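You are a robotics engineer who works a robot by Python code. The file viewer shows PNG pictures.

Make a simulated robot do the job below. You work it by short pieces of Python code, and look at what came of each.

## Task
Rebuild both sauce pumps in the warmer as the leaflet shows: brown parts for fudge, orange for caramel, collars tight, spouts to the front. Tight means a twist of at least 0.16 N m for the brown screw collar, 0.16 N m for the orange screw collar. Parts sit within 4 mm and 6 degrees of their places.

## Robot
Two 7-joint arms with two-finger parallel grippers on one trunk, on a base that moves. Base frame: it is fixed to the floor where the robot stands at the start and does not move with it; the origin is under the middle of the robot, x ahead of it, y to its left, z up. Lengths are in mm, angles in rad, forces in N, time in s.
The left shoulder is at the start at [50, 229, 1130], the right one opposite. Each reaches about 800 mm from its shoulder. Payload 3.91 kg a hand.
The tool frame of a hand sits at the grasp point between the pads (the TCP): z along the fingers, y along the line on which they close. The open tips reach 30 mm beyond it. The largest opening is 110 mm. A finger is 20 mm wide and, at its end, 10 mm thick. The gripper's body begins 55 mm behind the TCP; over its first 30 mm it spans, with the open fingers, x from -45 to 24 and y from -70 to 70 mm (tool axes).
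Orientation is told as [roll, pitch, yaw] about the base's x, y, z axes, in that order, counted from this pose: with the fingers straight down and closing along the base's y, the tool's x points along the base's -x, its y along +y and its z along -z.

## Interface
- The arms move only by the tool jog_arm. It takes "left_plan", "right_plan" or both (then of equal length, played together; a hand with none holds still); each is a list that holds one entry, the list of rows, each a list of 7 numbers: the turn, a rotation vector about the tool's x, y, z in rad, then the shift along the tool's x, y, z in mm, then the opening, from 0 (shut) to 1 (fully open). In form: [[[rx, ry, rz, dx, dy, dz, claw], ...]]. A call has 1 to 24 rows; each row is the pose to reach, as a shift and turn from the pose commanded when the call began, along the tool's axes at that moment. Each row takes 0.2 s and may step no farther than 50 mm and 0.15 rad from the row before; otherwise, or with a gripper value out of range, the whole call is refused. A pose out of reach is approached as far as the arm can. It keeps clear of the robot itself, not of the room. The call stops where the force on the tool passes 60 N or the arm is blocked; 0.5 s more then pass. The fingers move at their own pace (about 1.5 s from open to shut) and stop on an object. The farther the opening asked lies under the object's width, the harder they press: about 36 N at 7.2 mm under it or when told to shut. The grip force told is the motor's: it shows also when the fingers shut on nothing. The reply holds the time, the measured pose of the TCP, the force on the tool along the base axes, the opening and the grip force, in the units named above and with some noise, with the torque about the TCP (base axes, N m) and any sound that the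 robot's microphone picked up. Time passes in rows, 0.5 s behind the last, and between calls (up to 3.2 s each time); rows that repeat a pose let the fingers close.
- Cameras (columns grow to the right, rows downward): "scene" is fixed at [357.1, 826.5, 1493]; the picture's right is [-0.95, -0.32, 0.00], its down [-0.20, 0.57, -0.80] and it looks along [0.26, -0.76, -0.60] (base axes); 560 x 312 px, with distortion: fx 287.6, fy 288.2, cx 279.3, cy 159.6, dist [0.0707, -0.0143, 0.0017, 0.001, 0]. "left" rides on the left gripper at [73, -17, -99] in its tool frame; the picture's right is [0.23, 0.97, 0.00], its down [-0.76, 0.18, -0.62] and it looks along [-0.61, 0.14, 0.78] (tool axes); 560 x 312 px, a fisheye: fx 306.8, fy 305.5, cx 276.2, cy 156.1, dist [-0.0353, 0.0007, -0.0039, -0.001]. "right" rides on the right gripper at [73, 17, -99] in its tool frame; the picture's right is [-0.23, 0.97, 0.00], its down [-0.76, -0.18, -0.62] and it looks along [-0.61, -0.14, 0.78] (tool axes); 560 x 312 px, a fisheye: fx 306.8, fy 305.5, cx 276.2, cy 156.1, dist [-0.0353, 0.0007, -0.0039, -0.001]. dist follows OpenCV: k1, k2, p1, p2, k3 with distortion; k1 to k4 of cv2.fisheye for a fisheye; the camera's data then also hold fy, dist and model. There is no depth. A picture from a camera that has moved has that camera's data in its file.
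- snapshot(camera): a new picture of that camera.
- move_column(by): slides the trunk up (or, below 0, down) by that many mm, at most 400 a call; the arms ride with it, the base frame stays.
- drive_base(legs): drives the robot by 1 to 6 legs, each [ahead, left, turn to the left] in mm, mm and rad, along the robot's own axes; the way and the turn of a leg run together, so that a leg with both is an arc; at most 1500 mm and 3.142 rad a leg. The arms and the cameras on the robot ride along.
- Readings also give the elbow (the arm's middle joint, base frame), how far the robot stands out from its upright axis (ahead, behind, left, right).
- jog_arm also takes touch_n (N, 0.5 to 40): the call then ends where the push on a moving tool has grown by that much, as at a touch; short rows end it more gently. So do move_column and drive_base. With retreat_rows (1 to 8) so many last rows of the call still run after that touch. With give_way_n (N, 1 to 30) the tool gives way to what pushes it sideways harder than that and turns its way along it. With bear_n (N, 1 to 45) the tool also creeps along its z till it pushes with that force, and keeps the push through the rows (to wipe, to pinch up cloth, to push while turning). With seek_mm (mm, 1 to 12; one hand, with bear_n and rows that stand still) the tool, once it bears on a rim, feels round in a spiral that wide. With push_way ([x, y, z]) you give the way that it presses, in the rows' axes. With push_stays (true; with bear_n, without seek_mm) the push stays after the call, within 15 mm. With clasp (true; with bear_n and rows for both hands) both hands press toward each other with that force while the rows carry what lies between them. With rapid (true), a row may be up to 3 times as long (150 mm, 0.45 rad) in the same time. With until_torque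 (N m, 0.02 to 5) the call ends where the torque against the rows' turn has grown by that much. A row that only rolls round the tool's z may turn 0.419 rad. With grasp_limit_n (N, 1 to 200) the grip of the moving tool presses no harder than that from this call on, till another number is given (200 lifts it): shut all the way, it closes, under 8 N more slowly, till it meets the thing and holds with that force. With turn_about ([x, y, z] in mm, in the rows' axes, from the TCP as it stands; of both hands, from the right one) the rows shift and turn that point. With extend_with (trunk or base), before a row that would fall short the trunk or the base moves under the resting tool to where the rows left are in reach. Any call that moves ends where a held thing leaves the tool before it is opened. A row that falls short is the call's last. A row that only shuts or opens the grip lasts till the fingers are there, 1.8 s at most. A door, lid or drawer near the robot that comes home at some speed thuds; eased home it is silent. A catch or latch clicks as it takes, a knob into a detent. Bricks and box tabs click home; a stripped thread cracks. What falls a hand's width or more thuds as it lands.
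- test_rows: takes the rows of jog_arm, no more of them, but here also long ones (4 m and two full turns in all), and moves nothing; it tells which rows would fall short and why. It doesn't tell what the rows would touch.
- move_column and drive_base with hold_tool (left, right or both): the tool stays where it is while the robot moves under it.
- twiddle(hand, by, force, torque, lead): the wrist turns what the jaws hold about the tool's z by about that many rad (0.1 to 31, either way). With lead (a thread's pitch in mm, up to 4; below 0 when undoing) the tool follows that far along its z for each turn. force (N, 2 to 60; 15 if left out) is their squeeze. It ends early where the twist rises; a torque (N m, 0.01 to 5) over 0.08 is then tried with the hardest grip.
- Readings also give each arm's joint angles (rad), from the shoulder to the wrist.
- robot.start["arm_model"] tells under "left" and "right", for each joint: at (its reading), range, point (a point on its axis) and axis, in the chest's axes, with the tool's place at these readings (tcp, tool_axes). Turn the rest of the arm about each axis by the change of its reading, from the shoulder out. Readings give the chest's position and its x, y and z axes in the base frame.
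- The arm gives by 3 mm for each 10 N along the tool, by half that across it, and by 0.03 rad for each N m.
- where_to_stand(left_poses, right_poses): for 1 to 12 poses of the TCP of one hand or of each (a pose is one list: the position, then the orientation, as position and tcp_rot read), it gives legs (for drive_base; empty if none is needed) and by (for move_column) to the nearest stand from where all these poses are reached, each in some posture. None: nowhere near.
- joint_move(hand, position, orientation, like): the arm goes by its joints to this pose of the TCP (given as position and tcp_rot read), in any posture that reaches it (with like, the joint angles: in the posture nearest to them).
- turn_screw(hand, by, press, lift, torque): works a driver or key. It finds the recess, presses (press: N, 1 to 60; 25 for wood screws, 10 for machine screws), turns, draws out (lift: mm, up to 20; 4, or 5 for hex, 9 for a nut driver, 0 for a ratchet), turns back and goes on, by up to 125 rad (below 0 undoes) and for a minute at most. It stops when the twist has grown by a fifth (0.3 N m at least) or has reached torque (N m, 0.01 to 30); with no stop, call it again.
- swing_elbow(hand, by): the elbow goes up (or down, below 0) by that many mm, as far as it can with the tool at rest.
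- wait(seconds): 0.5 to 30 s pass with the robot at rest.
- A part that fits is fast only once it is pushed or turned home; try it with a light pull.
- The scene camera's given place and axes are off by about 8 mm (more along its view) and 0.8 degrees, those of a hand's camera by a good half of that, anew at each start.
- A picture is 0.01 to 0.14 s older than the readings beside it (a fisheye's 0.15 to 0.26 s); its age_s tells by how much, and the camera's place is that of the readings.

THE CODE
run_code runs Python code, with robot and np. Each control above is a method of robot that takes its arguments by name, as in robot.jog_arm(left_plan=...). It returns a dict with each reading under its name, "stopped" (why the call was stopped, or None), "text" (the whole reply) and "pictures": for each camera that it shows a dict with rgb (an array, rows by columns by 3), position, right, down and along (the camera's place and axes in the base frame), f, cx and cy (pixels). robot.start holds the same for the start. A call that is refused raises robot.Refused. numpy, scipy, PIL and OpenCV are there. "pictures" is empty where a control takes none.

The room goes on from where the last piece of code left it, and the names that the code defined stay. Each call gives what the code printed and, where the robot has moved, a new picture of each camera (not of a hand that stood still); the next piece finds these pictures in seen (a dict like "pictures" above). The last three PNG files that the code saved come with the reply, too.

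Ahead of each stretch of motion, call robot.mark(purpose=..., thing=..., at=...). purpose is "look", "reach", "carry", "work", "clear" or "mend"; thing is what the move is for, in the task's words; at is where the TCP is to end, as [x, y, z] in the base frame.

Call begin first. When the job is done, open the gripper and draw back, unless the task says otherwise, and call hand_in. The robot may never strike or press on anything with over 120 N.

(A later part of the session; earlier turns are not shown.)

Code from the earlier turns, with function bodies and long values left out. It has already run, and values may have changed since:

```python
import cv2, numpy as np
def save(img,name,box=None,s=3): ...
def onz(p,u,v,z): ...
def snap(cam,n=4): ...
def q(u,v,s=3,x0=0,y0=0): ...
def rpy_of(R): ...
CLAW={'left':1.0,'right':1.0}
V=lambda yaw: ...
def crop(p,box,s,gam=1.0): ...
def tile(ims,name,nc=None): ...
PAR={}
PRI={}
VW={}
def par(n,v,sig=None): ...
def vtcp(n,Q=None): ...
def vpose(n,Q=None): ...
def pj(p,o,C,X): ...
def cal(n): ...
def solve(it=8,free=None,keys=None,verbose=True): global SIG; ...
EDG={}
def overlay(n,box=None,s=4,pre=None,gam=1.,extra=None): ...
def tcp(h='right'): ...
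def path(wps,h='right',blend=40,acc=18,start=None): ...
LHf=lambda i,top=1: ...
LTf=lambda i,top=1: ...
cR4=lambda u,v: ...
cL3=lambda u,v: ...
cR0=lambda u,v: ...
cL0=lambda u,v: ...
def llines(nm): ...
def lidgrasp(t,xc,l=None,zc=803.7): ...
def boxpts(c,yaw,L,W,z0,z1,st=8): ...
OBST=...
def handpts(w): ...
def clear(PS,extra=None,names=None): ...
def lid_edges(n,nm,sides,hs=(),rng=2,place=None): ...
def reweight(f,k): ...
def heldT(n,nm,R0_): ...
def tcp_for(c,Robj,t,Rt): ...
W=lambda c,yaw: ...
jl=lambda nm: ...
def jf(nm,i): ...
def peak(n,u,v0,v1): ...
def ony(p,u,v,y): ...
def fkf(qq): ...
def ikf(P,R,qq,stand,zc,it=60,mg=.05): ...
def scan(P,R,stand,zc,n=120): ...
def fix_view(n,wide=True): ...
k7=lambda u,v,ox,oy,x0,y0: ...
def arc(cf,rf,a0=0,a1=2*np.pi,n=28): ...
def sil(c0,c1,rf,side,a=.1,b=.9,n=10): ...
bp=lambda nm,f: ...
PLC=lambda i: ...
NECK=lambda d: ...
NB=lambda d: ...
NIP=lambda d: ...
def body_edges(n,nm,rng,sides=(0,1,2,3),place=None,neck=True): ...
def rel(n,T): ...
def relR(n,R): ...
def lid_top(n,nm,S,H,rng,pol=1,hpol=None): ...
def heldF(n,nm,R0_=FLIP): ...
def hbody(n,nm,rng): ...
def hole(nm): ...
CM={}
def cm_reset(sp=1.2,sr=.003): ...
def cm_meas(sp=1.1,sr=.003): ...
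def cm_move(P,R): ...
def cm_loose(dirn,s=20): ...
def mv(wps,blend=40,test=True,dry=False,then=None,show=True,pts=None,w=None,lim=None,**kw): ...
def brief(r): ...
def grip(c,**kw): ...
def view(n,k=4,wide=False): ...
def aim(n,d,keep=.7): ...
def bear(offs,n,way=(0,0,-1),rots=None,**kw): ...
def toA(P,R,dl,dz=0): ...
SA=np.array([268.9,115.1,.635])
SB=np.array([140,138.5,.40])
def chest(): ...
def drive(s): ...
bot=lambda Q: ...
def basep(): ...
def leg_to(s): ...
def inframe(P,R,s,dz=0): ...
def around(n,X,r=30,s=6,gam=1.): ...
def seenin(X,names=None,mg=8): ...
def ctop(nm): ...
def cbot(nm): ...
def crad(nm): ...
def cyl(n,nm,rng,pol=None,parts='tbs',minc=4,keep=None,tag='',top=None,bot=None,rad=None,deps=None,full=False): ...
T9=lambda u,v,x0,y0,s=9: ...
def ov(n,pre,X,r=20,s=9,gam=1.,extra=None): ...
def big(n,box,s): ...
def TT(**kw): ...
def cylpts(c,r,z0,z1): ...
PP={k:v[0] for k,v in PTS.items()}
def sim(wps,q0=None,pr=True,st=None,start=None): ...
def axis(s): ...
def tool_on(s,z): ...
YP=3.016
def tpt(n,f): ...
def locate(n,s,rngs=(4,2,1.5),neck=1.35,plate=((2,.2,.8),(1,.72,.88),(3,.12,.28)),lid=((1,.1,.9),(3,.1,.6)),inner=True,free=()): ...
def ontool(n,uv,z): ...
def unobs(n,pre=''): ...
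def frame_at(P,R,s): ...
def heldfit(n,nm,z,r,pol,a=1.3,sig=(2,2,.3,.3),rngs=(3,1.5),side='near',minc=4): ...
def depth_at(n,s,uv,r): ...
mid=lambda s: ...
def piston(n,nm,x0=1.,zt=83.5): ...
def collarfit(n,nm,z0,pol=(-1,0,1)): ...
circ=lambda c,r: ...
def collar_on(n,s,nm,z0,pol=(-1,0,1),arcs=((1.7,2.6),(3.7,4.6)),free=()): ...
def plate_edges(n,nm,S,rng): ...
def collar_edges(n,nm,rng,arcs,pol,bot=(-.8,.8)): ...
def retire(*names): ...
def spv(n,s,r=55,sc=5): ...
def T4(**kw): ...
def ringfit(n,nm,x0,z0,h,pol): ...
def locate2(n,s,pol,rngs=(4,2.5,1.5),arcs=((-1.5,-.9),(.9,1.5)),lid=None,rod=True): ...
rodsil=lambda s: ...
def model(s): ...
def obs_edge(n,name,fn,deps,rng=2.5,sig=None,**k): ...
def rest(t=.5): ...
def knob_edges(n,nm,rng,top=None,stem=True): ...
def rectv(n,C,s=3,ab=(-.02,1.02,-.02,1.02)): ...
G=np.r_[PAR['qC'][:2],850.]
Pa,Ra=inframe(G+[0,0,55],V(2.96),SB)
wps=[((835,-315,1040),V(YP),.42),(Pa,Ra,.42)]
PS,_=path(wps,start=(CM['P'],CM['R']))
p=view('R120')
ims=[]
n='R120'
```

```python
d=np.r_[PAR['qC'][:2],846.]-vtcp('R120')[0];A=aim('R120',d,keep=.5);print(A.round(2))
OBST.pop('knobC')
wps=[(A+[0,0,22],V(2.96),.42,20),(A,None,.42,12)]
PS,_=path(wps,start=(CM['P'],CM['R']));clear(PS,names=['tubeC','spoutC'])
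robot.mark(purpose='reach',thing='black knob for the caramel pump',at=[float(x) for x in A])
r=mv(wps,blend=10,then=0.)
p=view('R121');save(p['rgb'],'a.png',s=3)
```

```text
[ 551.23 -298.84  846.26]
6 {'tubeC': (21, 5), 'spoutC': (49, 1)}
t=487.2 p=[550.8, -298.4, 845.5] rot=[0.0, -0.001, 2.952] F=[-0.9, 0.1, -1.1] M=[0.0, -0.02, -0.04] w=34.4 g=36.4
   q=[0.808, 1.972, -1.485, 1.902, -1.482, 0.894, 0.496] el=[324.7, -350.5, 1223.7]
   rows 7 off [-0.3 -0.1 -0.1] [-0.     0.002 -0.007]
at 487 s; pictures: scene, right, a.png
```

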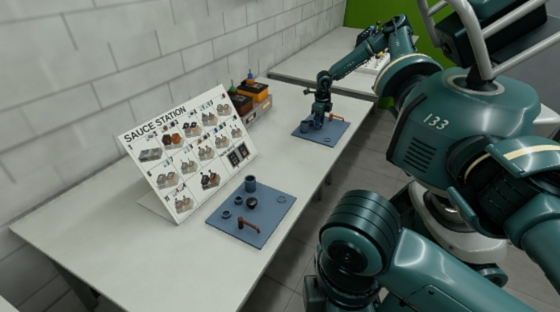

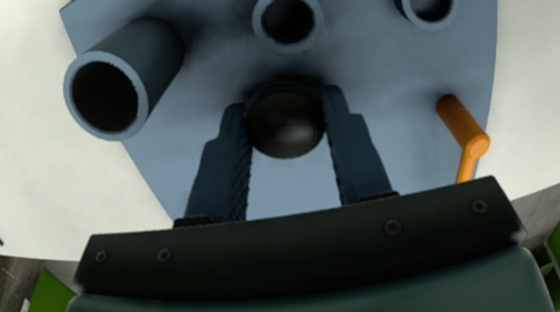

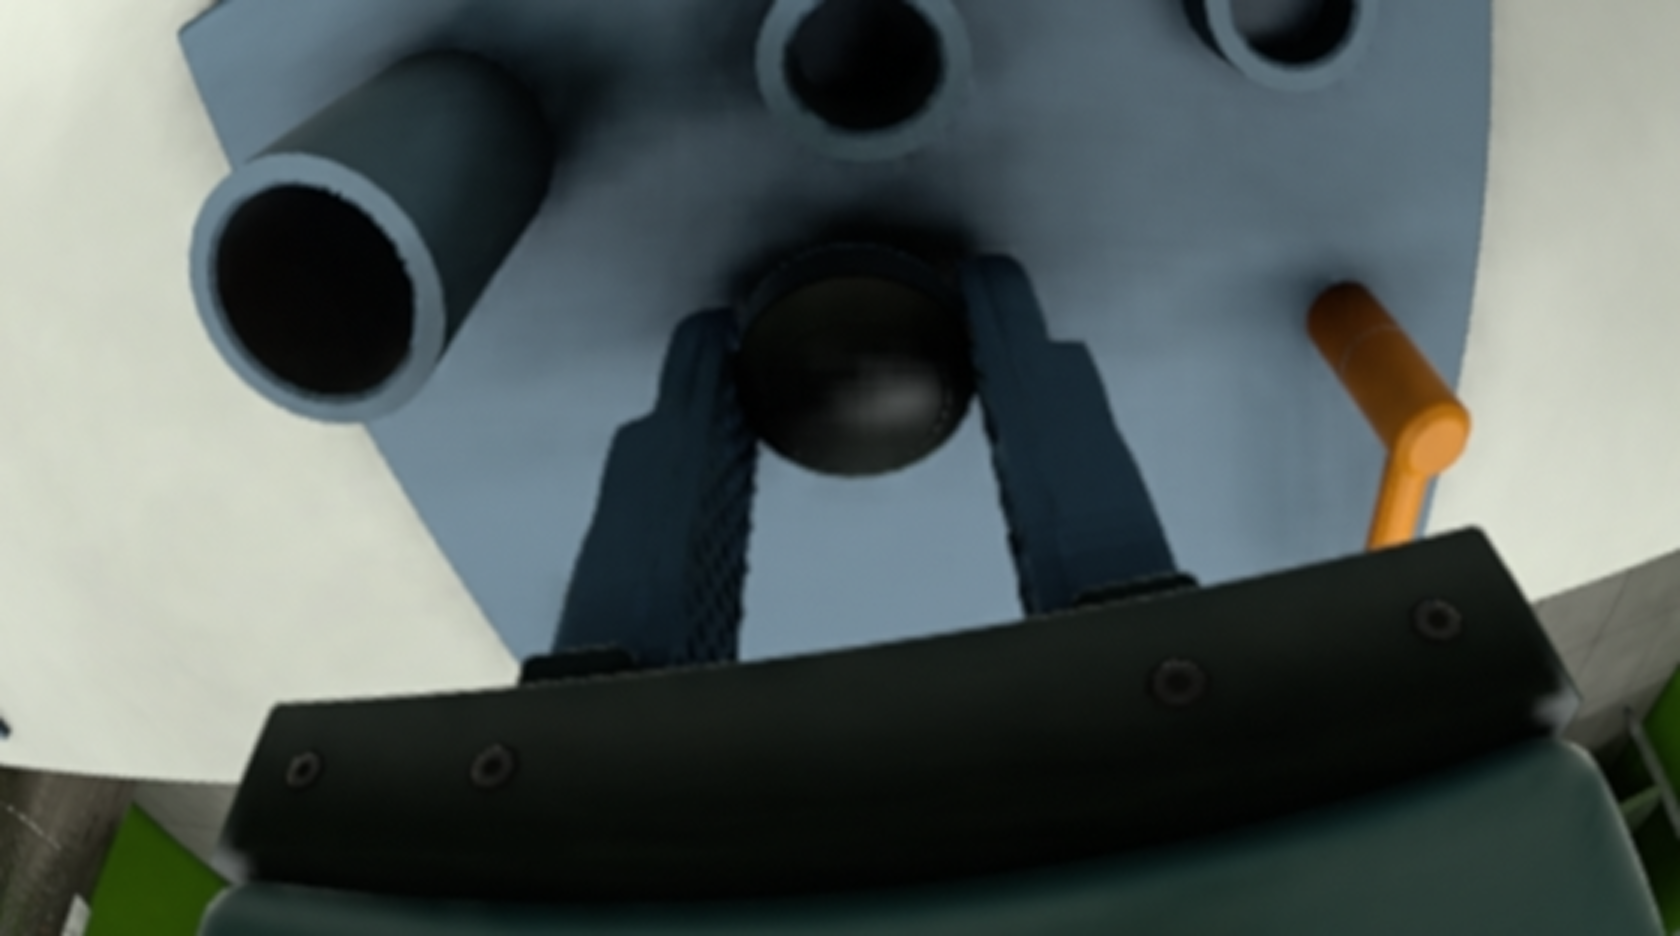

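```python
P0=CM['P'].copy();KD=P0[2]-802.5;print('stem bottom below tcp',KD)
knobpts=np.array([[rr*np.cos(t),rr*np.sin(t),z] for z,rr in ((10,12),(14,18),(24,18),(34,9),(KD,9),(KD,0)) for t in np.linspace(0,2*np.pi,12,endpoint=False)])
H=np.r_[PAR['tC'][:2],PAR['tC'][2]+13+KD]
Pa,Ra=inframe(H,V(YP),SA);print(H.round(1),Pa.round(1))
wps=[(P0+[0,0,55],None,0.,30),(P0+[55,-65,140],None,0.),(Pa,Ra,0.)]
PS,_=path(wps,start=(CM['P'],CM['R']));clear([(a,b,.31) for a,b,c in PS],knobpts)
robot.mark(purpose='carry',thing='black knob for the caramel pump',at=[float(x) for x in H-[0,0,25]])
r=mv(wps,lim=6,pts=knobpts,w=34.4)
r=drive(SA)
rest();p=view('R122');save(p['rgb'],'a.png',s=3);print(tcp()[0],rpy_of(tcp()[1]))
```

```text
stem bottom below tcp 43.73328915819695
[ 914.9 -382.5 1059.3] [ 651.8 -497.1 1059.3]
11 {'leaf': (273, 0), 'jarF': (214, 0), 'jarC': (206, 0), 'warmer': (207, 0), 'lidF': (212, 0), 'lidC': (201, 7), 'pumpF': (269, 3), 'tubeF': (400, 0), 'tubeC': (25, 1), 'knobF': (472, 0), 'spoutF': (562, 0), 'spoutC': (55, 0), 'pumpC': (221, 5), 'rodF': (273, 4), 'rodC': (216, 5)}
t=490.0 p=[651.5, -495.9, 1058.9] rot=[-0.003, -0.002, 2.774] F=[1.2, -0.7, -0.3] M=[-0.05, 0.01, -0.01] w=34.4 g=36.2
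   q=[0.871, 1.494, -0.159, 0.663, -2.196, 1.946, -0.227] el=[425.3, -327.4, 1153.0]
   rows 11 off [-0.3  1.9 -0.5] [ 0.003  0.002 -0.002]
t=491.7 p=[911.6, -388.2, 1059.1] rot=[-0.001, -0.001, 3.009] F=[0.3, 0.6, -0.3] M=[-0.01, 0.02, 0.02] w=34.4 g=35.7
   q=[0.897, 1.489, -0.166, 0.656, -2.217, 1.95, -0.234] el=[653.8, -269.4, 1151.9]
   base [271.3, 115.8, 0.631] (array([ 268.5,  113.7, 1152.5]), 0.6298403192392961)
[ 912.11027912 -387.55291539 1059.31879528] [-6.57661927e-04 -1.56674380e-03  3.00931446e+00]
at 492 s; pictures: scene, right, left, a.png
```

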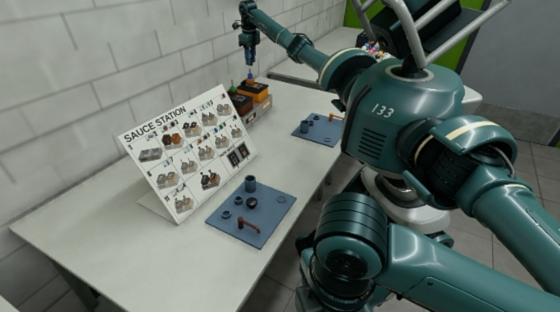

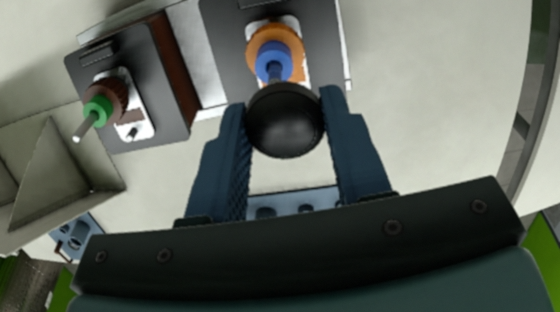

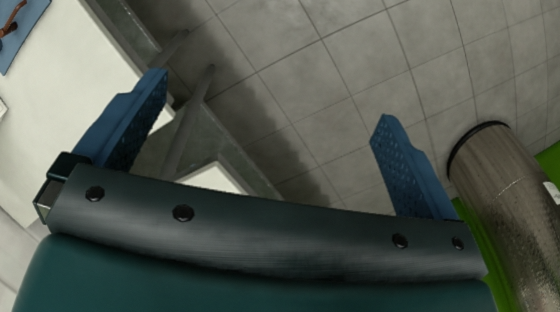

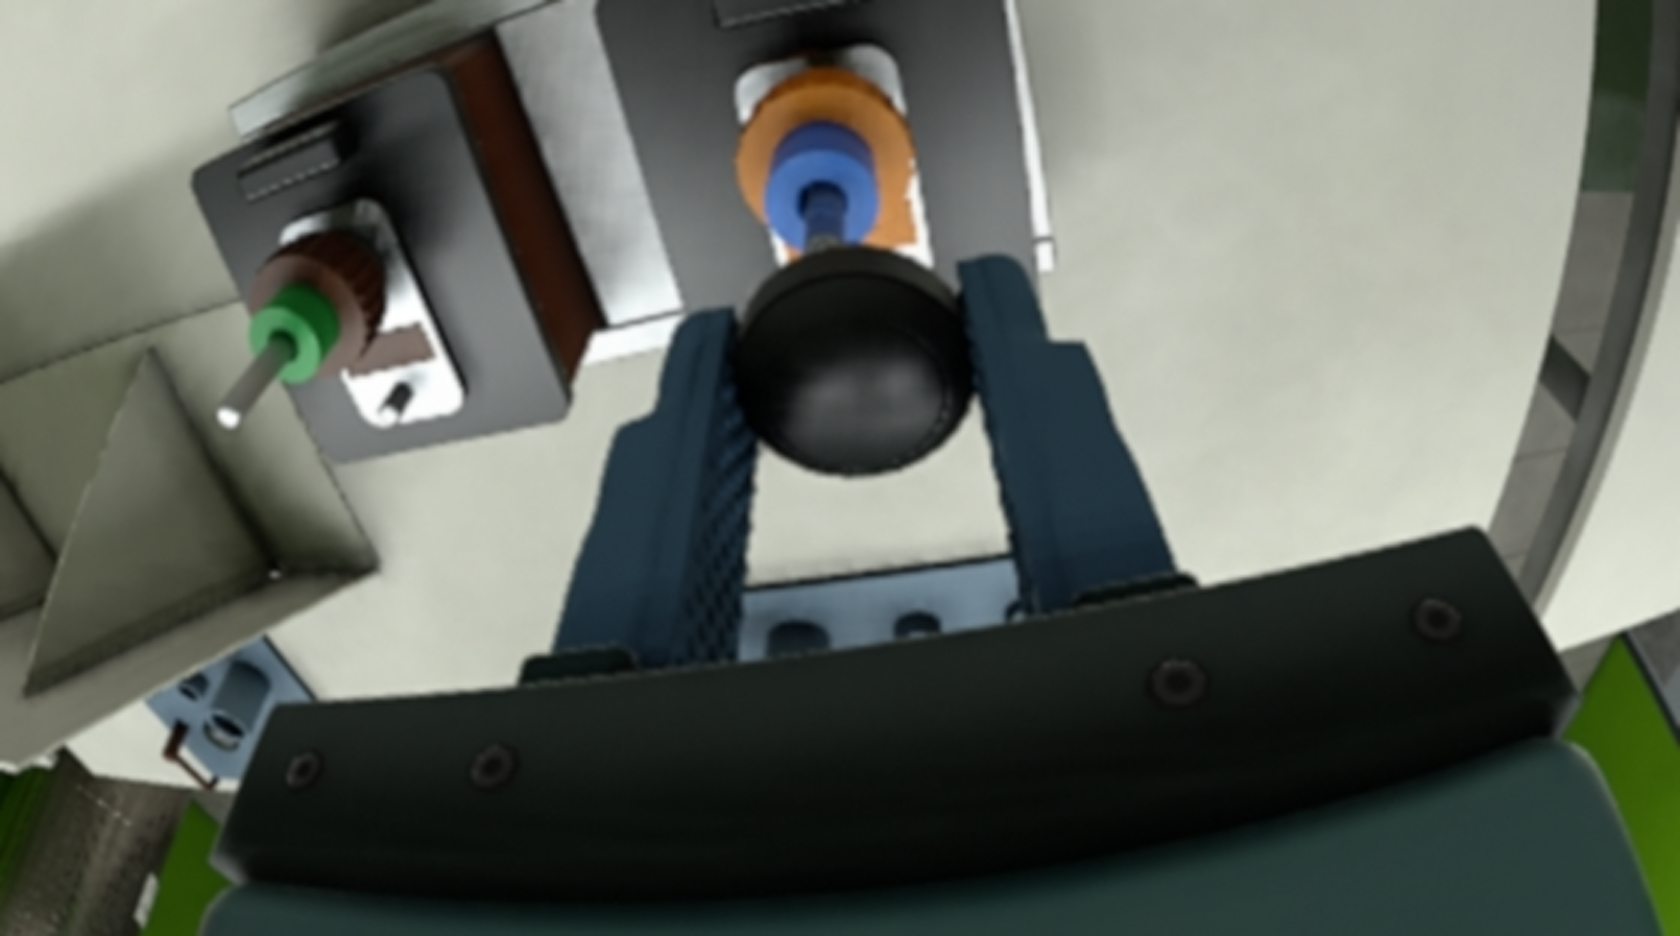

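```python
n='R122'
def loc3(n,s,rngs=(5,3,2,1.5),lid=None,pl=None,extra=None):
    k='k'+s
    for rng in rngs:
        plate_edges(n,'p'+s,pl or [(2,.2,.38),(2,.62,.8),(1,.82,.9),(3,.1,.18)],rng);lid_top(n,'l'+s,lid or ([(1,.3,.9),(3,.1,.55)] if s=='F' else [(1,.1,.5),(3,.1,.55)]),[],rng)
        obs_edge(n,k+'t',arc(ctop(k),crad(k),-1.,1.,12),[k],min(rng,2),pol=-1,minc=5,wt=8)
        if extra: extra(rng)
        solve(free=['v_'+n],verbose=False)
    print(n,'view shift',PAR['v_'+n].round(3),'true tcp',vtcp(n)[0].round(2),'cm',CM['P'].round(2))
loc3(n,'C')
def held_knob(n,nm,KD,rngs=(4,2.5,1.5)):
    par(nm,[0,0,KD-29.5,18,10.4],[2,.5,1,.6,.8])
    def circ_(dz,a0,a1,N):
        def f(Q,o):
            P,R=vtcp(n,Q);k=Q[nm];a=np.linspace(a0,a1,N)+np.arctan2(17,73)
            X=np.stack([k[0]+k[3]*np.cos(a),k[1]+k[3]*np.sin(a),0*a+k[2]+dz*k[4]],1)[::-1]
            return P+X@R.T
        return f
    for rng in rngs:
        obs_edge(n,nm+'lo',circ_(1,-.95,.75,14),[nm],rng,pol=1,minc=5,wt=6)
        obs_edge(n,nm+'up',circ_(0,-.95,.75,14),[nm],rng,pol=1,minc=1.5,wt=4)
        obs_edge(n,nm+'fa',circ_(0,2.1,2.6,6),[nm],rng,pol=1,minc=5,wt=2);obs_edge(n,nm+'fb',circ_(0,3.5,4.,6),[nm],rng,pol=1,minc=5,wt=2)
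        solve(free=[nm],verbose=False)
    print(nm,PAR[nm].round(2),SIG[nm].round(2))
held_knob(n,'hqC',KD)
save(overlay(n,(195,0,365,170),8,None,.7,extra=[[PAR['tC'][:3]+[3.8*np.cos(t),3.8*np.sin(t),0] for t in np.linspace(0,6.3,20)]]),'a.png',s=1)
```

```text
R122 view shift [-0.654  0.682 -0.057  0.    -0.    -0.   ] true tcp [ 911.77 -386.89 1059.33] cm [ 912.21 -388.67 1059.27]
hqC [ 0.98 -0.25 14.52 17.84  8.98] [0.58 0.13 0.9  0.16 0.29]
at 492 s; pictures: a.png
```

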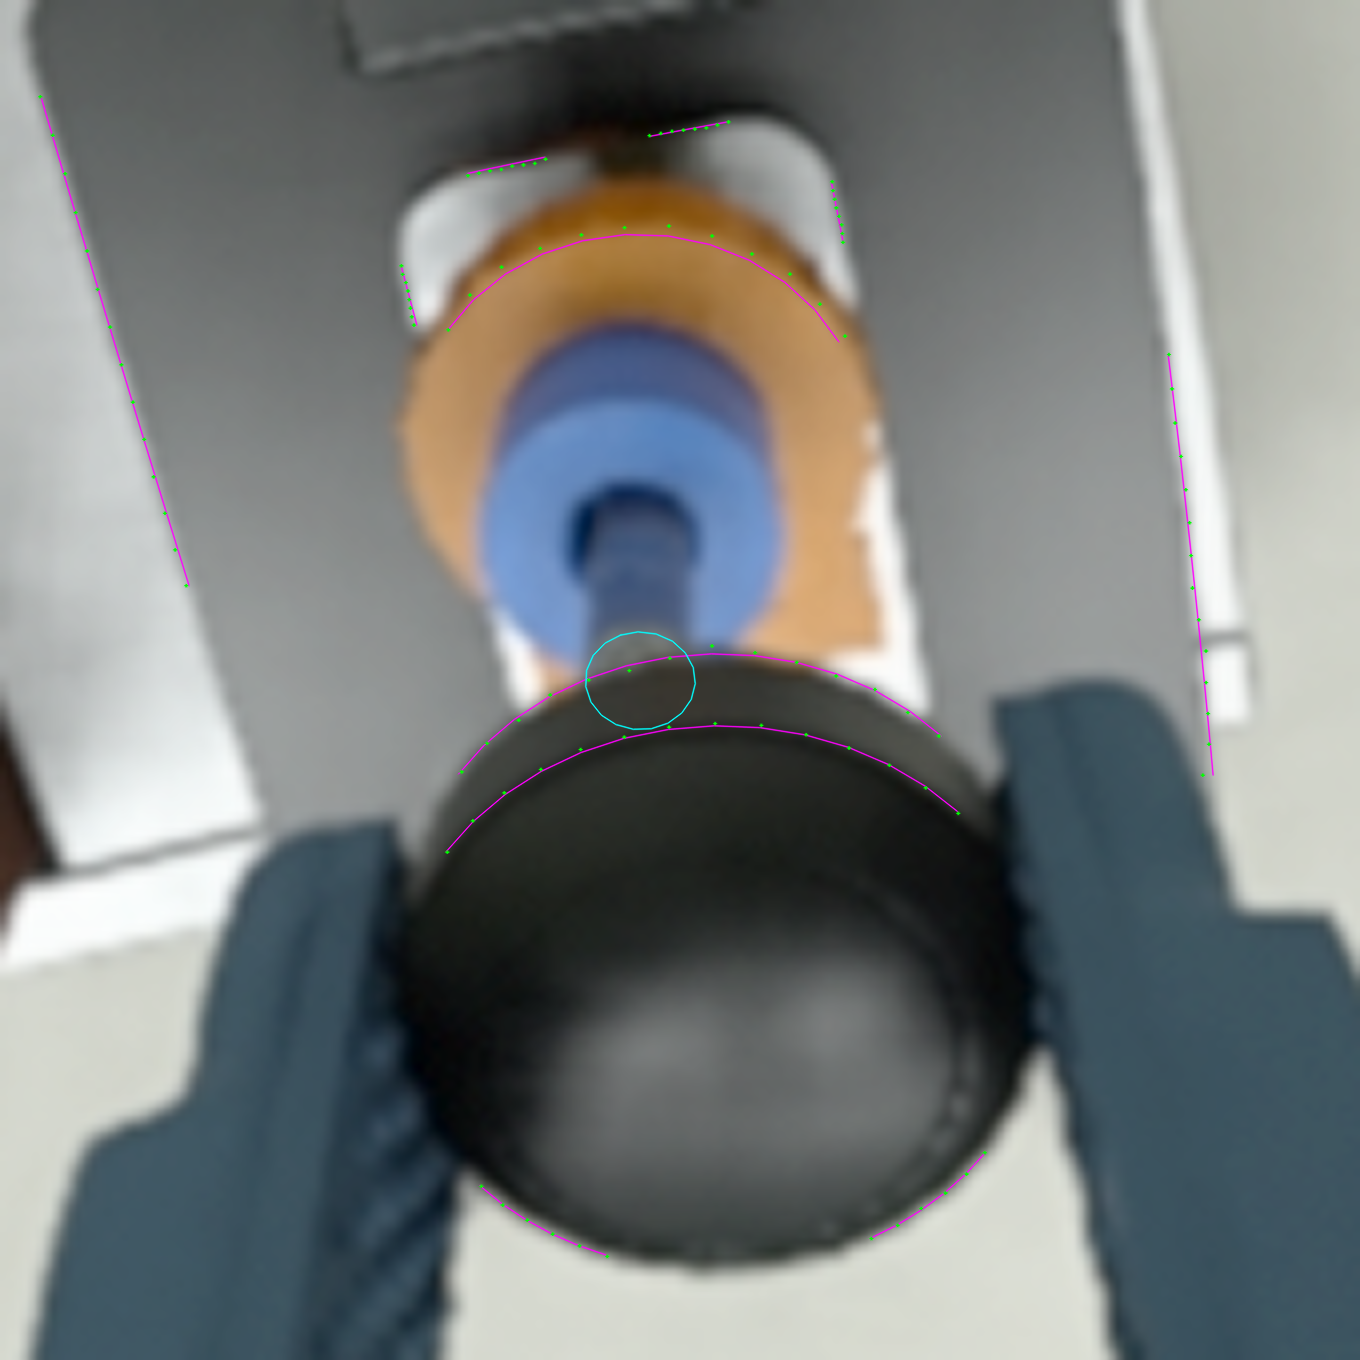

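```python
hq=np.array([.6,-.25,KD])
def tgt(tip,h,dz,R=None): return np.array(tip[:3])+[0,0,dz]-(V(YP) if R is None else R)@h
T_=tgt(PAR['tC'],hq,4);A=aim('R122',T_-vtcp('R122')[0],keep=.6);print(T_.round(2),A.round(2))
r=mv([(A,V(YP),0.,5)])
rest();p=view('R123');loc3('R123','C');print('knob axis - tip',(vtcp('R123')[0]+vtcp('R123')[1]@hq-PAR['tC'][:3]).round(2))
save(overlay('R123',(215,0,345,130),9,None,.7,extra=rodsil('C')),'a.png',s=1)
```

```text
[ 914.27 -382.66 1050.31] [ 914.54 -383.73 1050.27]
t=493.5 p=[915.1, -381.8, 1051.7] rot=[0.0, -0.003, 3.018] F=[-0.1, -0.2, -0.5] M=[-0.01, 0.0, -0.01] w=34.4 g=35.9
   q=[0.719, 1.522, -0.133, 0.689, -2.063, 1.902, -0.19] el=[649.4, -279.4, 1151.0]
   rows 3 off [0.6 2.4 0.7] [0.002 0.002 0.002]
R123 view shift [-0.273  0.187 -0.218 -0.    -0.    -0.   ] true tcp [ 914.45 -381.35 1050.74] cm [ 914.8  -382.8  1050.54]
knob axis - tip [0.09 1.36 4.43]
at 494 s; pictures: scene, right, a.png
```

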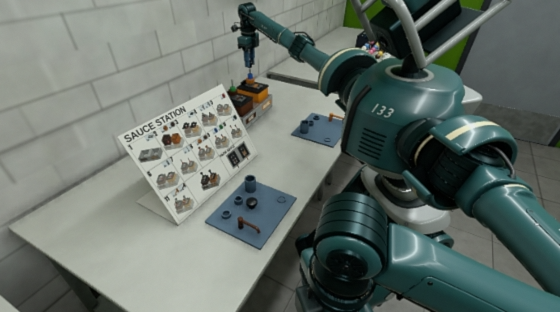

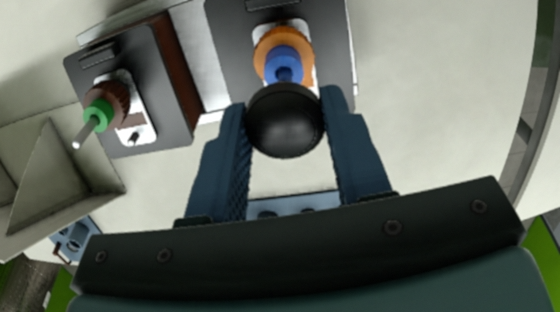

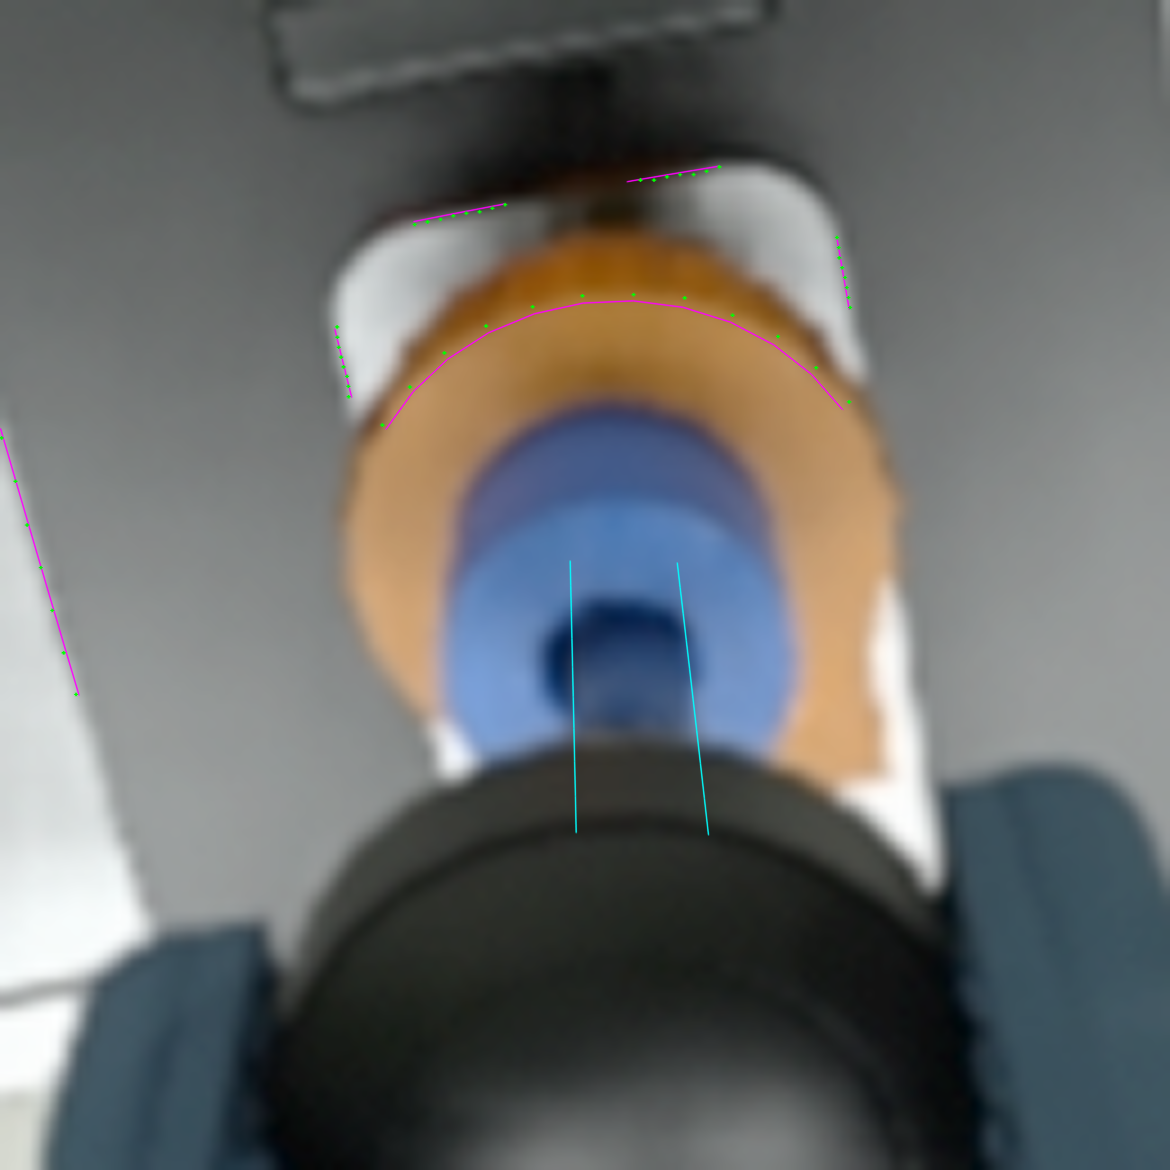

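```python
n='R123';e=vtcp(n)[0]+vtcp(n)[1]@hq-PAR['tC'][:3]
A=aim(n,[-e[0],-e[1],-2.5],keep=.9);print(A.round(2))
r=mv([(A,None,0.,3),(A+[0,0,-18],None,0.,4)],blend=1,touch_n=3)
print(r['stopped']);print(r['text'][-400:])
r=rest();print(r.get('right_mean force'),tcp()[0]);p=view('R124');loc3('R124','C');print('knob axis - tip',(vtcp('R124')[0]+vtcp('R124')[1]@hq-PAR['tC'][:3]).round(2))
S_=snap('scene',6);tile([overlay('R124',(215,0,345,130),6,None,.7),crop(S_,(230,45,275,100),14)],'a.png')
```

```text
[ 914.68 -384.01 1048.06]
t=496.0 p=[914.3, -382.8, 1033.5] rot=[0.0, -0.001, 3.018] F=[0.7, 1.1, 1.6] M=[0.01, -0.05, 0.02] w=34.4 g=36.0
   q=[0.559, 1.634, -0.361, 0.712, -1.684, 1.74, -0.141] el=[633.5, -285.9, 1177.7] 
   STOP: stopped in row 6 (right hand): the force on the tool changed by as much as was asked; the commanded pose now l 
   heard: snap
   rows 6 off [0.1 0.5 0. ] [ 0.001 -0.001  0.001]
stopped in row 6 (right hand): the force on the tool changed by as much as was asked; the commanded pose now lies on the row's line, as far along as the tool got
ot x, y, heading: [271.8, 115.8, 0.631]
stands out: [427.0, 295.0, 589.0, 871.0]
chest position: [269.1, 112.7, 1154.0]
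chest axes: [[0.8079, 0.5893, 0.0001], [-0.5893, 0.8079, -0.0003], [-0.0002, 0.0002, 1.0]]
heard: snap
stops so far: 2
stopped in row 6 (right hand): the force on the tool changed by as much as was asked; the commanded pose now lies on the row's line, as far along as the tool got
[-0.09, 0.06, 2.43] [ 914.66191835 -383.30446709 1033.44821143]
R124 view shift [-0.614  0.463 -0.654 -0.    -0.    -0.   ] true tcp [ 914.31 -383.01 1032.8 ] cm [ 914.69 -383.76 1033.44]
knob axis - tip [  0.05  -0.25 -13.51]
at 497 s; pictures: scene, right, a.png
```

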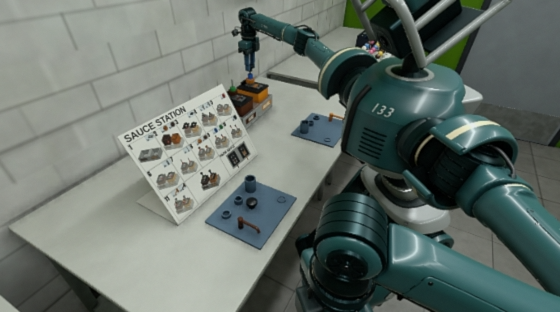

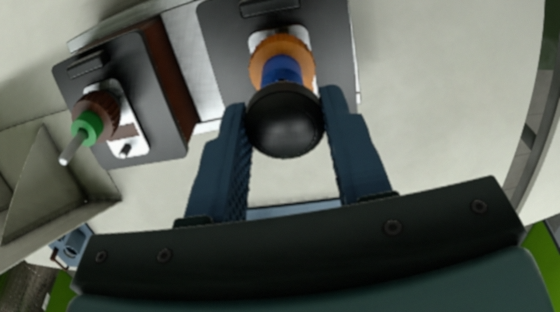

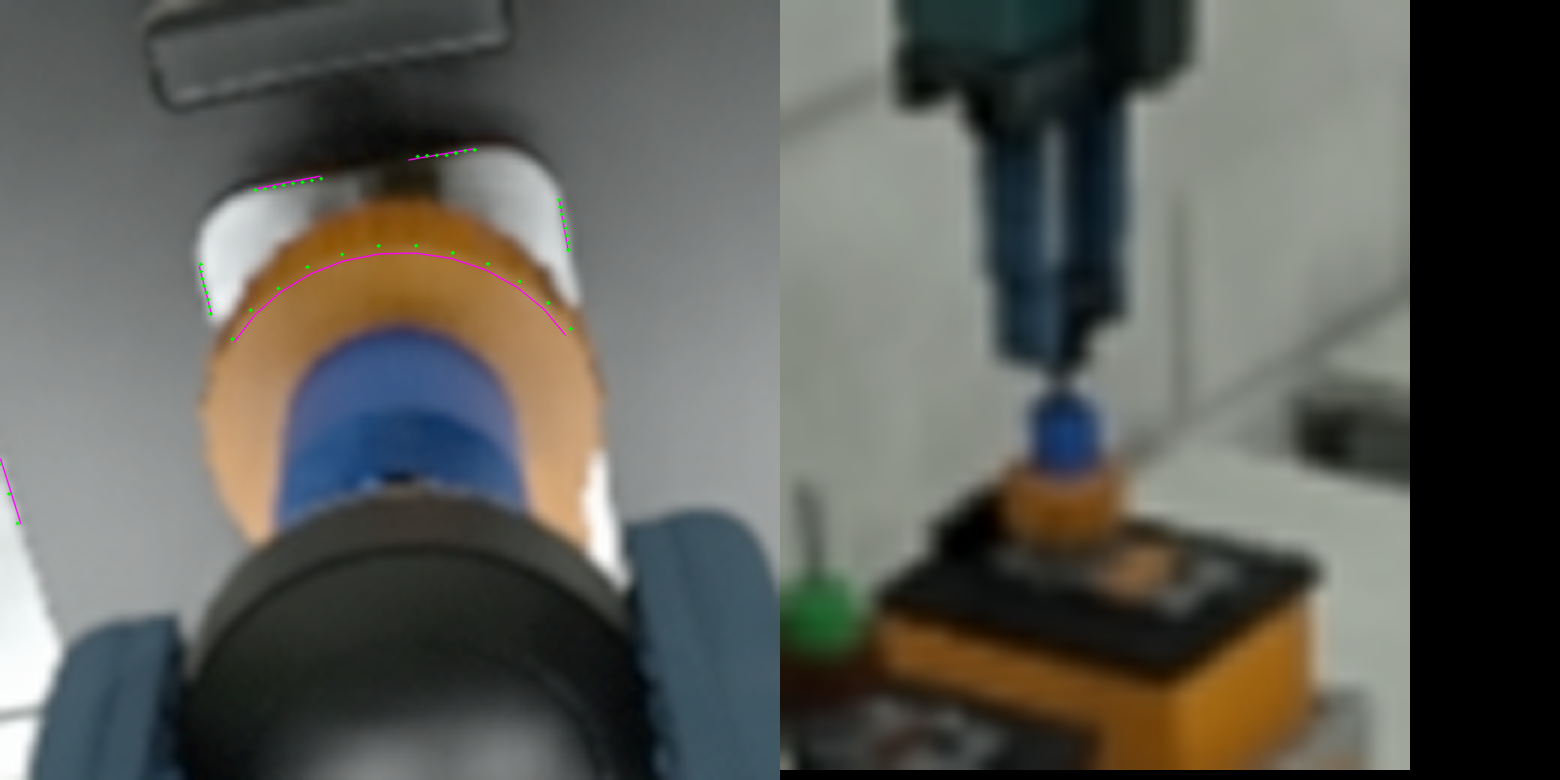

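```python
robot.mark(purpose='work',thing='black knob on the caramel pump (light pull)',at=[float(x) for x in CM['P']+[0,0,5]])
r=mv([(CM['P']+[0,0,8],None,0.,1.5)],touch_n=4.5)
r=rest();print(r.get('right_mean force'),tcp()[0]);p=view('R125');loc3('R125','C');print('knob axis - tip',(vtcp('R125')[0]+vtcp('R125')[1]@hq-PAR['tC'][:3]).round(2))
S_=snap('scene',6);tile([overlay('R125',(215,0,345,130),6,None,.7),crop(S_,(230,45,275,100),14)],'a.png')
```

```text
t=498.1 p=[914.7, -382.5, 1040.7] rot=[-0.002, -0.003, 3.018] F=[-0.3, 0.1, -0.5] M=[-0.01, 0.05, 0.02] w=34.4 g=36.0
   q=[0.553, 1.609, -0.255, 0.703, -1.778, 1.789, -0.152] el=[637.6, -284.8, 1170.8]
   rows 6 off [ 0.1  0.4 -1. ] [0.002 0.001 0.001]
[0.23, -0.25, -0.51] [ 914.73258032 -383.34935552 1040.11214086]
R125 view shift [-0.225  0.445 -0.248 -0.    -0.     0.   ] true tcp [ 914.5 -383.1 1039.8] cm [ 914.72 -383.62 1040.78]
knob axis - tip [ 0.14 -0.37 -6.51]
at 499 s; pictures: scene, right, a.png
```

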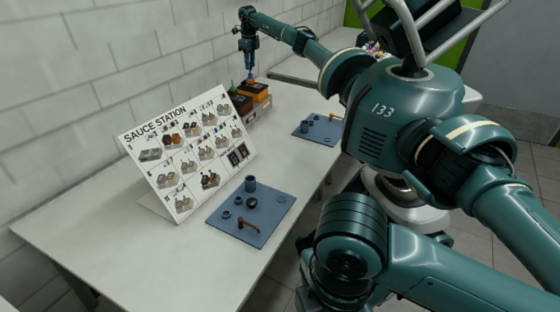

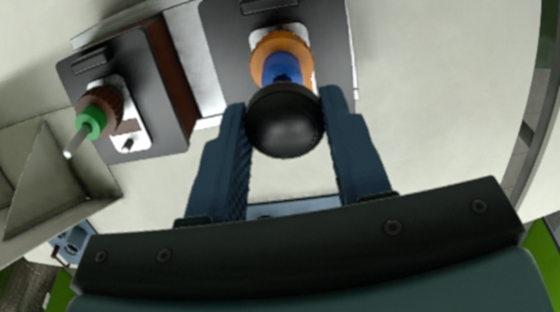

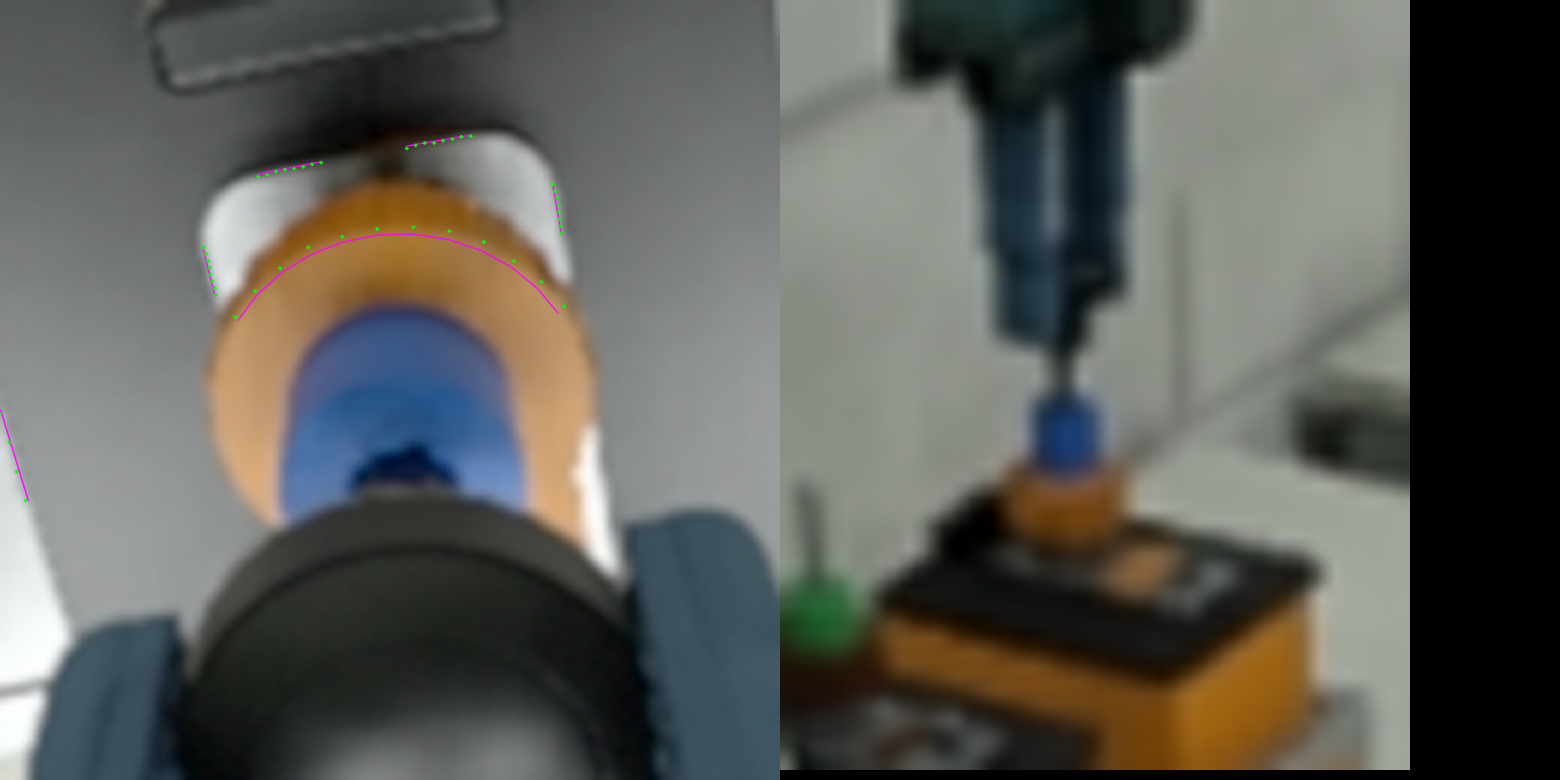

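```python
print(PP)
print({k:PAR[k].round(1) for k in PAR if not k.startswith('v_')})
r=rest(1.5);print(r.get('right_mean force'),r['text'][-200:])
```

```text
{'capF': array([693.6, 244.3, 863.8]), 'rodF': array([704.6, 309.1, 887.6]), 'pisF': array([705.1, 308.9, 816.4]), 'spoutF': array([642.8, 335.2, 841.4]), 'colF': array([586.6, 256.6, 821. ]), 'ringF': array([578.6, 312.9, 817.2]), 'knobF': array([646.1, 249.7, 829.4]), 'capC': array([ 592. , -317.4,  864.6]), 'rodC': array([ 580.6, -380.7,  889.7]), 'pisC': array([ 581. , -380.9,  818.1]), 'spoutC': array([ 514.2, -383.7,  845.7]), 'colC': array([ 491.7, -283.2,  821.1]), 'ringC': array([ 471.9, -338.8,  826.9]), 'knobC': array([ 550.4, -298.1,  831.3])}
{'m_right': array([-0.5, -4.4, -0.2,  0. ,  0. , -0. ]), 'm_left': array([ 0.2,  0.3, -5.5, -0. , -0. ,  0. ]), 'm_scene': array([0.4, 3.9, 0.8, 0. , 0. , 0. ]), 's_0': array([-1.3,  0.9,  0. ]), 's_1': array([ 0.2, -0.4,  0. ]), 'A': array([520.9, 158.4, 803.2]), 'B': array([561.8, 382.9, 803.3]), 'C': array([ 460.5, -176.9,  802.4]), 'D': array([ 420.6, -398.6,  805.5]), 'E': array([ 656.4, -212.1,  801.9]), 'bh': array([586.5, 255.7, 822. ]), 'gh': array([578.5, 311.4, 818.3]), 'blh': array([ 471.4, -338.5,  825.9]), 'tl': array([577.8, 663. , 797.2]), 'lbr': array([736.5, -23.4, 803.9]), 'j0': array([637.7, 549.7, 896.2]), 'j1': array([600.1, 461.8, 897.9]), 'j2': array([706. , 415.2, 894.4]), 'j3': array([744.4, 506.5, 894.5]), 'w1': array([ 815.8, -426.1,  881.6]), 'w2': array([ 963.3, -448.4,  874.1]), 'w3': array([ 998.4, -175. ,  873.7]), 'ltr': array([ 883.6,  -55.2, 1063.7]), 'tip': array([ 9.5, 55.1, 29.9]), 'jdim': array([118.4,  98.8,  95.8]), 'oj': array([ 6.723e+02,  4.833e+02, -4.000e-01,  8.021e+02]), 'zt': array([802.1]), 'wm': array([ 9.156e+02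, -3.050e+02, -1.000e-01]), 'wdim': array([147.1, 278.2,  64.6]), 'well': array([123.1, 103. ,  74.8]), 'oj2': array([ 6.110e+02,  4.589e+02, -4.000e-01,  8.010e+02]), 'hj': array([  0. , -47.7,  -5.1,   0. ,   0. ,   0. ]), 'bj': array([ 701.7, -433.2,    1.3,  801.7]), 'G': array([ 616.5, -437.9,  802.4]), 'oh': array([ 491.6, -283.2,  821. ]), 'hb': array([-0.1, 47. , -4. ,  0. ,  0. ,  0. ]), 'oj3': array([ 9.043e+02, -3.803e+02, -1.000e-01,  8.164e+02]), 'l1': array([ 650.8, -123.1,    1.3,  809.6]), 'ldim': array([124. , 104. ,  13.5,   6. ]), 'lhole': array([12.1, 32.4]), 'ltab': array([50.9, 10.8, 35.9, 16.2]), 'l2': array([1053. ,   63. ,    1.3]), 'hl2': array([22.1, -0.1, 50.1,  0. , -0. ,  0. ]), 'bj3': array([ 9.250e+02, -2.305e+02, -1.000e-01,  8.172e+02]), 'jfl': array([3., 3.]), 'lF': array([ 9.230e+02, -2.308e+02, -2.000e-01,  9.198e+02]), 'hl1': array([-1.2, -0.3, 20.1, -0. ,  0. ,  0. ]), 'bF': array([ 6.803e+02,  1.750e+02, -2.000e-01,  9.189e+02]), 'bdim': array([14.3, 12. , 23.7, 21. , 57.8, 41.9, 45.6, 13.4]), 'lC': array([ 9.046e+02, -3.801e+02, -2.000e-01,  9.198e+02]), 'hbF': array([ 0.3, -0.2,  9.6, -0. ,  0. , -0. ]), 'blen': array([115.2,  14. ]), 'bC': array([ 6.035e+02, -2.487e+02, -2.000e-01,  9.194e+02]), 'tmp': array([ 6.037e+02, -2.484e+02,  1.000e-01,  9.198e+02]), 'hbC': array([ 0.6, -0.1, 11.1,  0. , -0. ,  0. ]), 'rF': array([591.4, 188.5, 822.5,   9.3,  14.9]), 'rC': array([ 523.4, -221.8,  822.3,    9.3,   14.9]), 't1': array([ 591.3, -317.1,  864.6,    9.7,    2. ]), 'pC': array([ 9.160e+02, -3.823e+02, -2.000e-01,  9.496e+02]), 'pF': array([ 9.343e+02, -2.330e+02, -2.000e-01,  9.501e+02]), 'hr': array([-2.8, -0.3, 19.7,  7.7]), 'sC': array([ 592.1, -317.5,  864.6,    9.8,    2. ]), 'sF': array([693.3, 244.1, 864.5,   9.5,   2. ]),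 'hsb': array([-0.8, -0.2, 80.5,  9.7]), 'hst': array([-0.1,  0.1, 19.3,  9.5]), 't2': array([691.5, 243.6, 864.5,   9.7,   2. ]), 'gF': array([704.7, 308.6, 817.1,  10.2,  14. ]), 'oF': array([704.7, 308.2, 890.3,   3.8,  40. ]), 'gC': array([ 581.7, -381.1,  818.8,   10.2,   14. ]), 'oC': array([ 581.7, -380.9,  890.3,    3.7,   40. ]), 'hpF': array([ 1.1, -0.3, 83.4, 10.6, 12.1]), 'hpC': array([ 0.1, -0.4, 83.5, 10.4, 12.3]), 'tF': array([ 932.8, -233.5, 1001.9]), 'tC': array([ 914.9, -382.5, 1002.6]), 'cF': array([586.1, 255.5, 822. ,  19.7,  18.5]), 'chF': array([4.7]), 'cC': array([ 491. , -283.6,  821.7,   20.5,   18.5]), 'chC': array([4.6]), 'hcC': array([ 1.2, -0.5, 18.1, 19.5,  5.6]), 'kC0': array([ 915.7, -382.4,  961.6,   19.5,   19.3]), 'kC1': array([ 915.2, -383.8,  957.6,   19.4,   19.1]), 'pC2': array([ 9.146e+02, -3.836e+02, -2.000e-01,  9.499e+02]), 'lC2': array([ 9.034e+02, -3.820e+02, -1.000e-01,  9.193e+02]), 'pC3': array([ 9.160e+02, -3.822e+02, -2.000e-01,  9.496e+02]), 'lC3': array([ 9.045e+02, -3.799e+02, -2.000e-01,  9.197e+02]), 'kC2': array([ 916. , -382. ,  956.3,   19.5,   19.3]), 'pC0': array([ 9.160e+02, -3.825e+02, -1.000e-01,  9.496e+02]), 'hcF': array([ 0.6, -0.2, 19.2, 20.3,  4.7]), 'kF0': array([ 936.5, -230.4,  961.8,   19.4,   19.3]), 'pF2': array([ 9.343e+02, -2.330e+02, -2.000e-01,  9.501e+02]), 'lF2': array([ 9.230e+02, -2.308e+02, -2.000e-01,  9.198e+02]), 'kF': array([ 934.3, -233. ,  956.6,   19.6,   19.3]), 'kC': array([ 916. , -382.3,  956.6,   19.6,   19.3]), 'nF': array([577.8, 311.4, 818.1,  12. ,  14. ]), 'nhF': array([4.5]), 'nC': array([ 471.6, -338.8,  827.1,   12.1,   24. ]), 'nhC': array([4.5]), 'hgF': array([-2.8, -0.4, 22.4, 11.7,  5.1, 15.3]), 'hgC': array([-0.6, -0.4, 19.3, 11.6,  5.1, 24. ]), 'qF': array([644.1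, 248.2, 830.3,  17.5,  11.3,  10.8]), 'qC': array([ 550.6, -298.6,  832. ,   17.3,   10.4,    8.4]), 'hqC': array([ 1. , -0.2, 14.5, 17.8,  9. ])}
[0.06, -0.07, -0.46] [271.8, 115.8, 0.631]
stands out: [427.0, 295.0, 589.0, 871.0]
chest position: [269.3, 112.4, 1154.0]
chest axes: [[0.8079, 0.5893, 0.0], [-0.5893, 0.8079, 0.0001], [0.0001, 0.0, 1.0]]
stops so far: 2
at 500 s; pictures: scene
```

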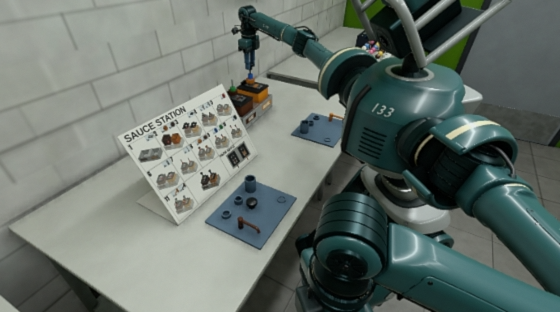

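```python
for i in list(range(68,80))+list(range(95,112)):
    n_='R%d'%i
    if n_ in VW:
        P_,R_=vtcp(n_)
        if P_[1]>50: print(n_,P_.round(),np.round(rpy_of(R_),2))
KZ=vtcp('R125')[0][2]-KD-1.3
OBST['knobC_on']=np.r_[cylpts(PAR['tC'][:2],9,KZ,KZ+12),cylpts(PAR['tC'][:2],18,KZ+17,KZ+30),cylpts(PAR['tC'][:2],12,KZ+30,KZ+35)]
P0=CM['P'].copy();ex_=V(YP)[:,0]
G=np.r_[645.,248.9,846.]
wps=[(P0-ex_*40+[0,0,12],None,.44,25),((800,-200,1025),V(YP),.44),((725,-55,985),None,.44),((670,120,945),None,.44),(G+[0,0,62],V(2.96),.44)]
CLAW['right']=.44
PS,_=path(wps,blend=40,start=(CM['P'],CM['R']));clear(PS);r=mv(wps,dry=True)
CLAW['right']=0.
```

```text
R70 [691. 244. 928.] [ 0.  -0.   3.1]
R71 [692. 243. 886.] [ 0.  -0.   3.1]
R75 [704. 309. 941.] [ 0.  -0.   3.1]
R76 [704. 308. 902.] [0.  0.  3.1]
R98 [586. 254. 886.] [0.  0.  3.1]
R99 [586. 257. 842.] [-0.  -0.   3.1]
R105 [578. 313. 883.] [ 0.01 -0.01 -2.08]
R106 [578. 312. 840.] [-0.   -0.   -2.08]
20 {'leaf': (56, 9), 'jarF': (95, 4), 'jarC': (95, 4), 'warmer': (135, 6), 'lidF': (87, 4), 'lidC': (85, 0), 'pumpF': (83, 3), 'tubeF': (30, 16), 'tubeC': (189, 8), 'knobF': (46, 19), 'spoutF': (53, 19), 'spoutC': (336, 6), 'pumpC': (36, 0), 'rodF': (80, 3), 'rodC': (21, 0), 'knobC_on': (6, 0)}
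20 rows (each 1): every row is in reach
at 500 s; pictures: scene
```

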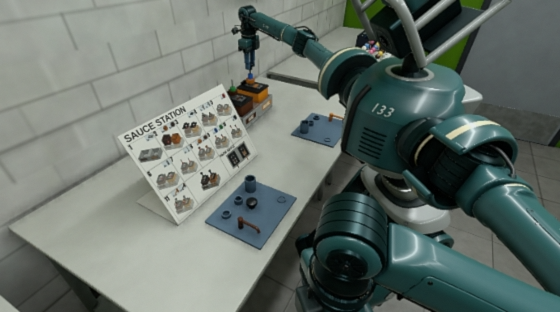

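```python
robot.mark(purpose='clear',thing='black knob on the caramel pump',at=[float(x) for x in P0-ex_*40+[0,0,12]])
r=grip(.45);print(r.get('heard'))
p=view('R126');S_=snap('scene',6);tile([crop(p,(215,30,355,170),6,.7),crop(S_,(230,45,275,100),14)],'a.png')
```

```text
grip w 49.4 g 0.1 F [-0.9, -0.6, 0.4] 
None
at 501 s; pictures: scene, right, a.png
```

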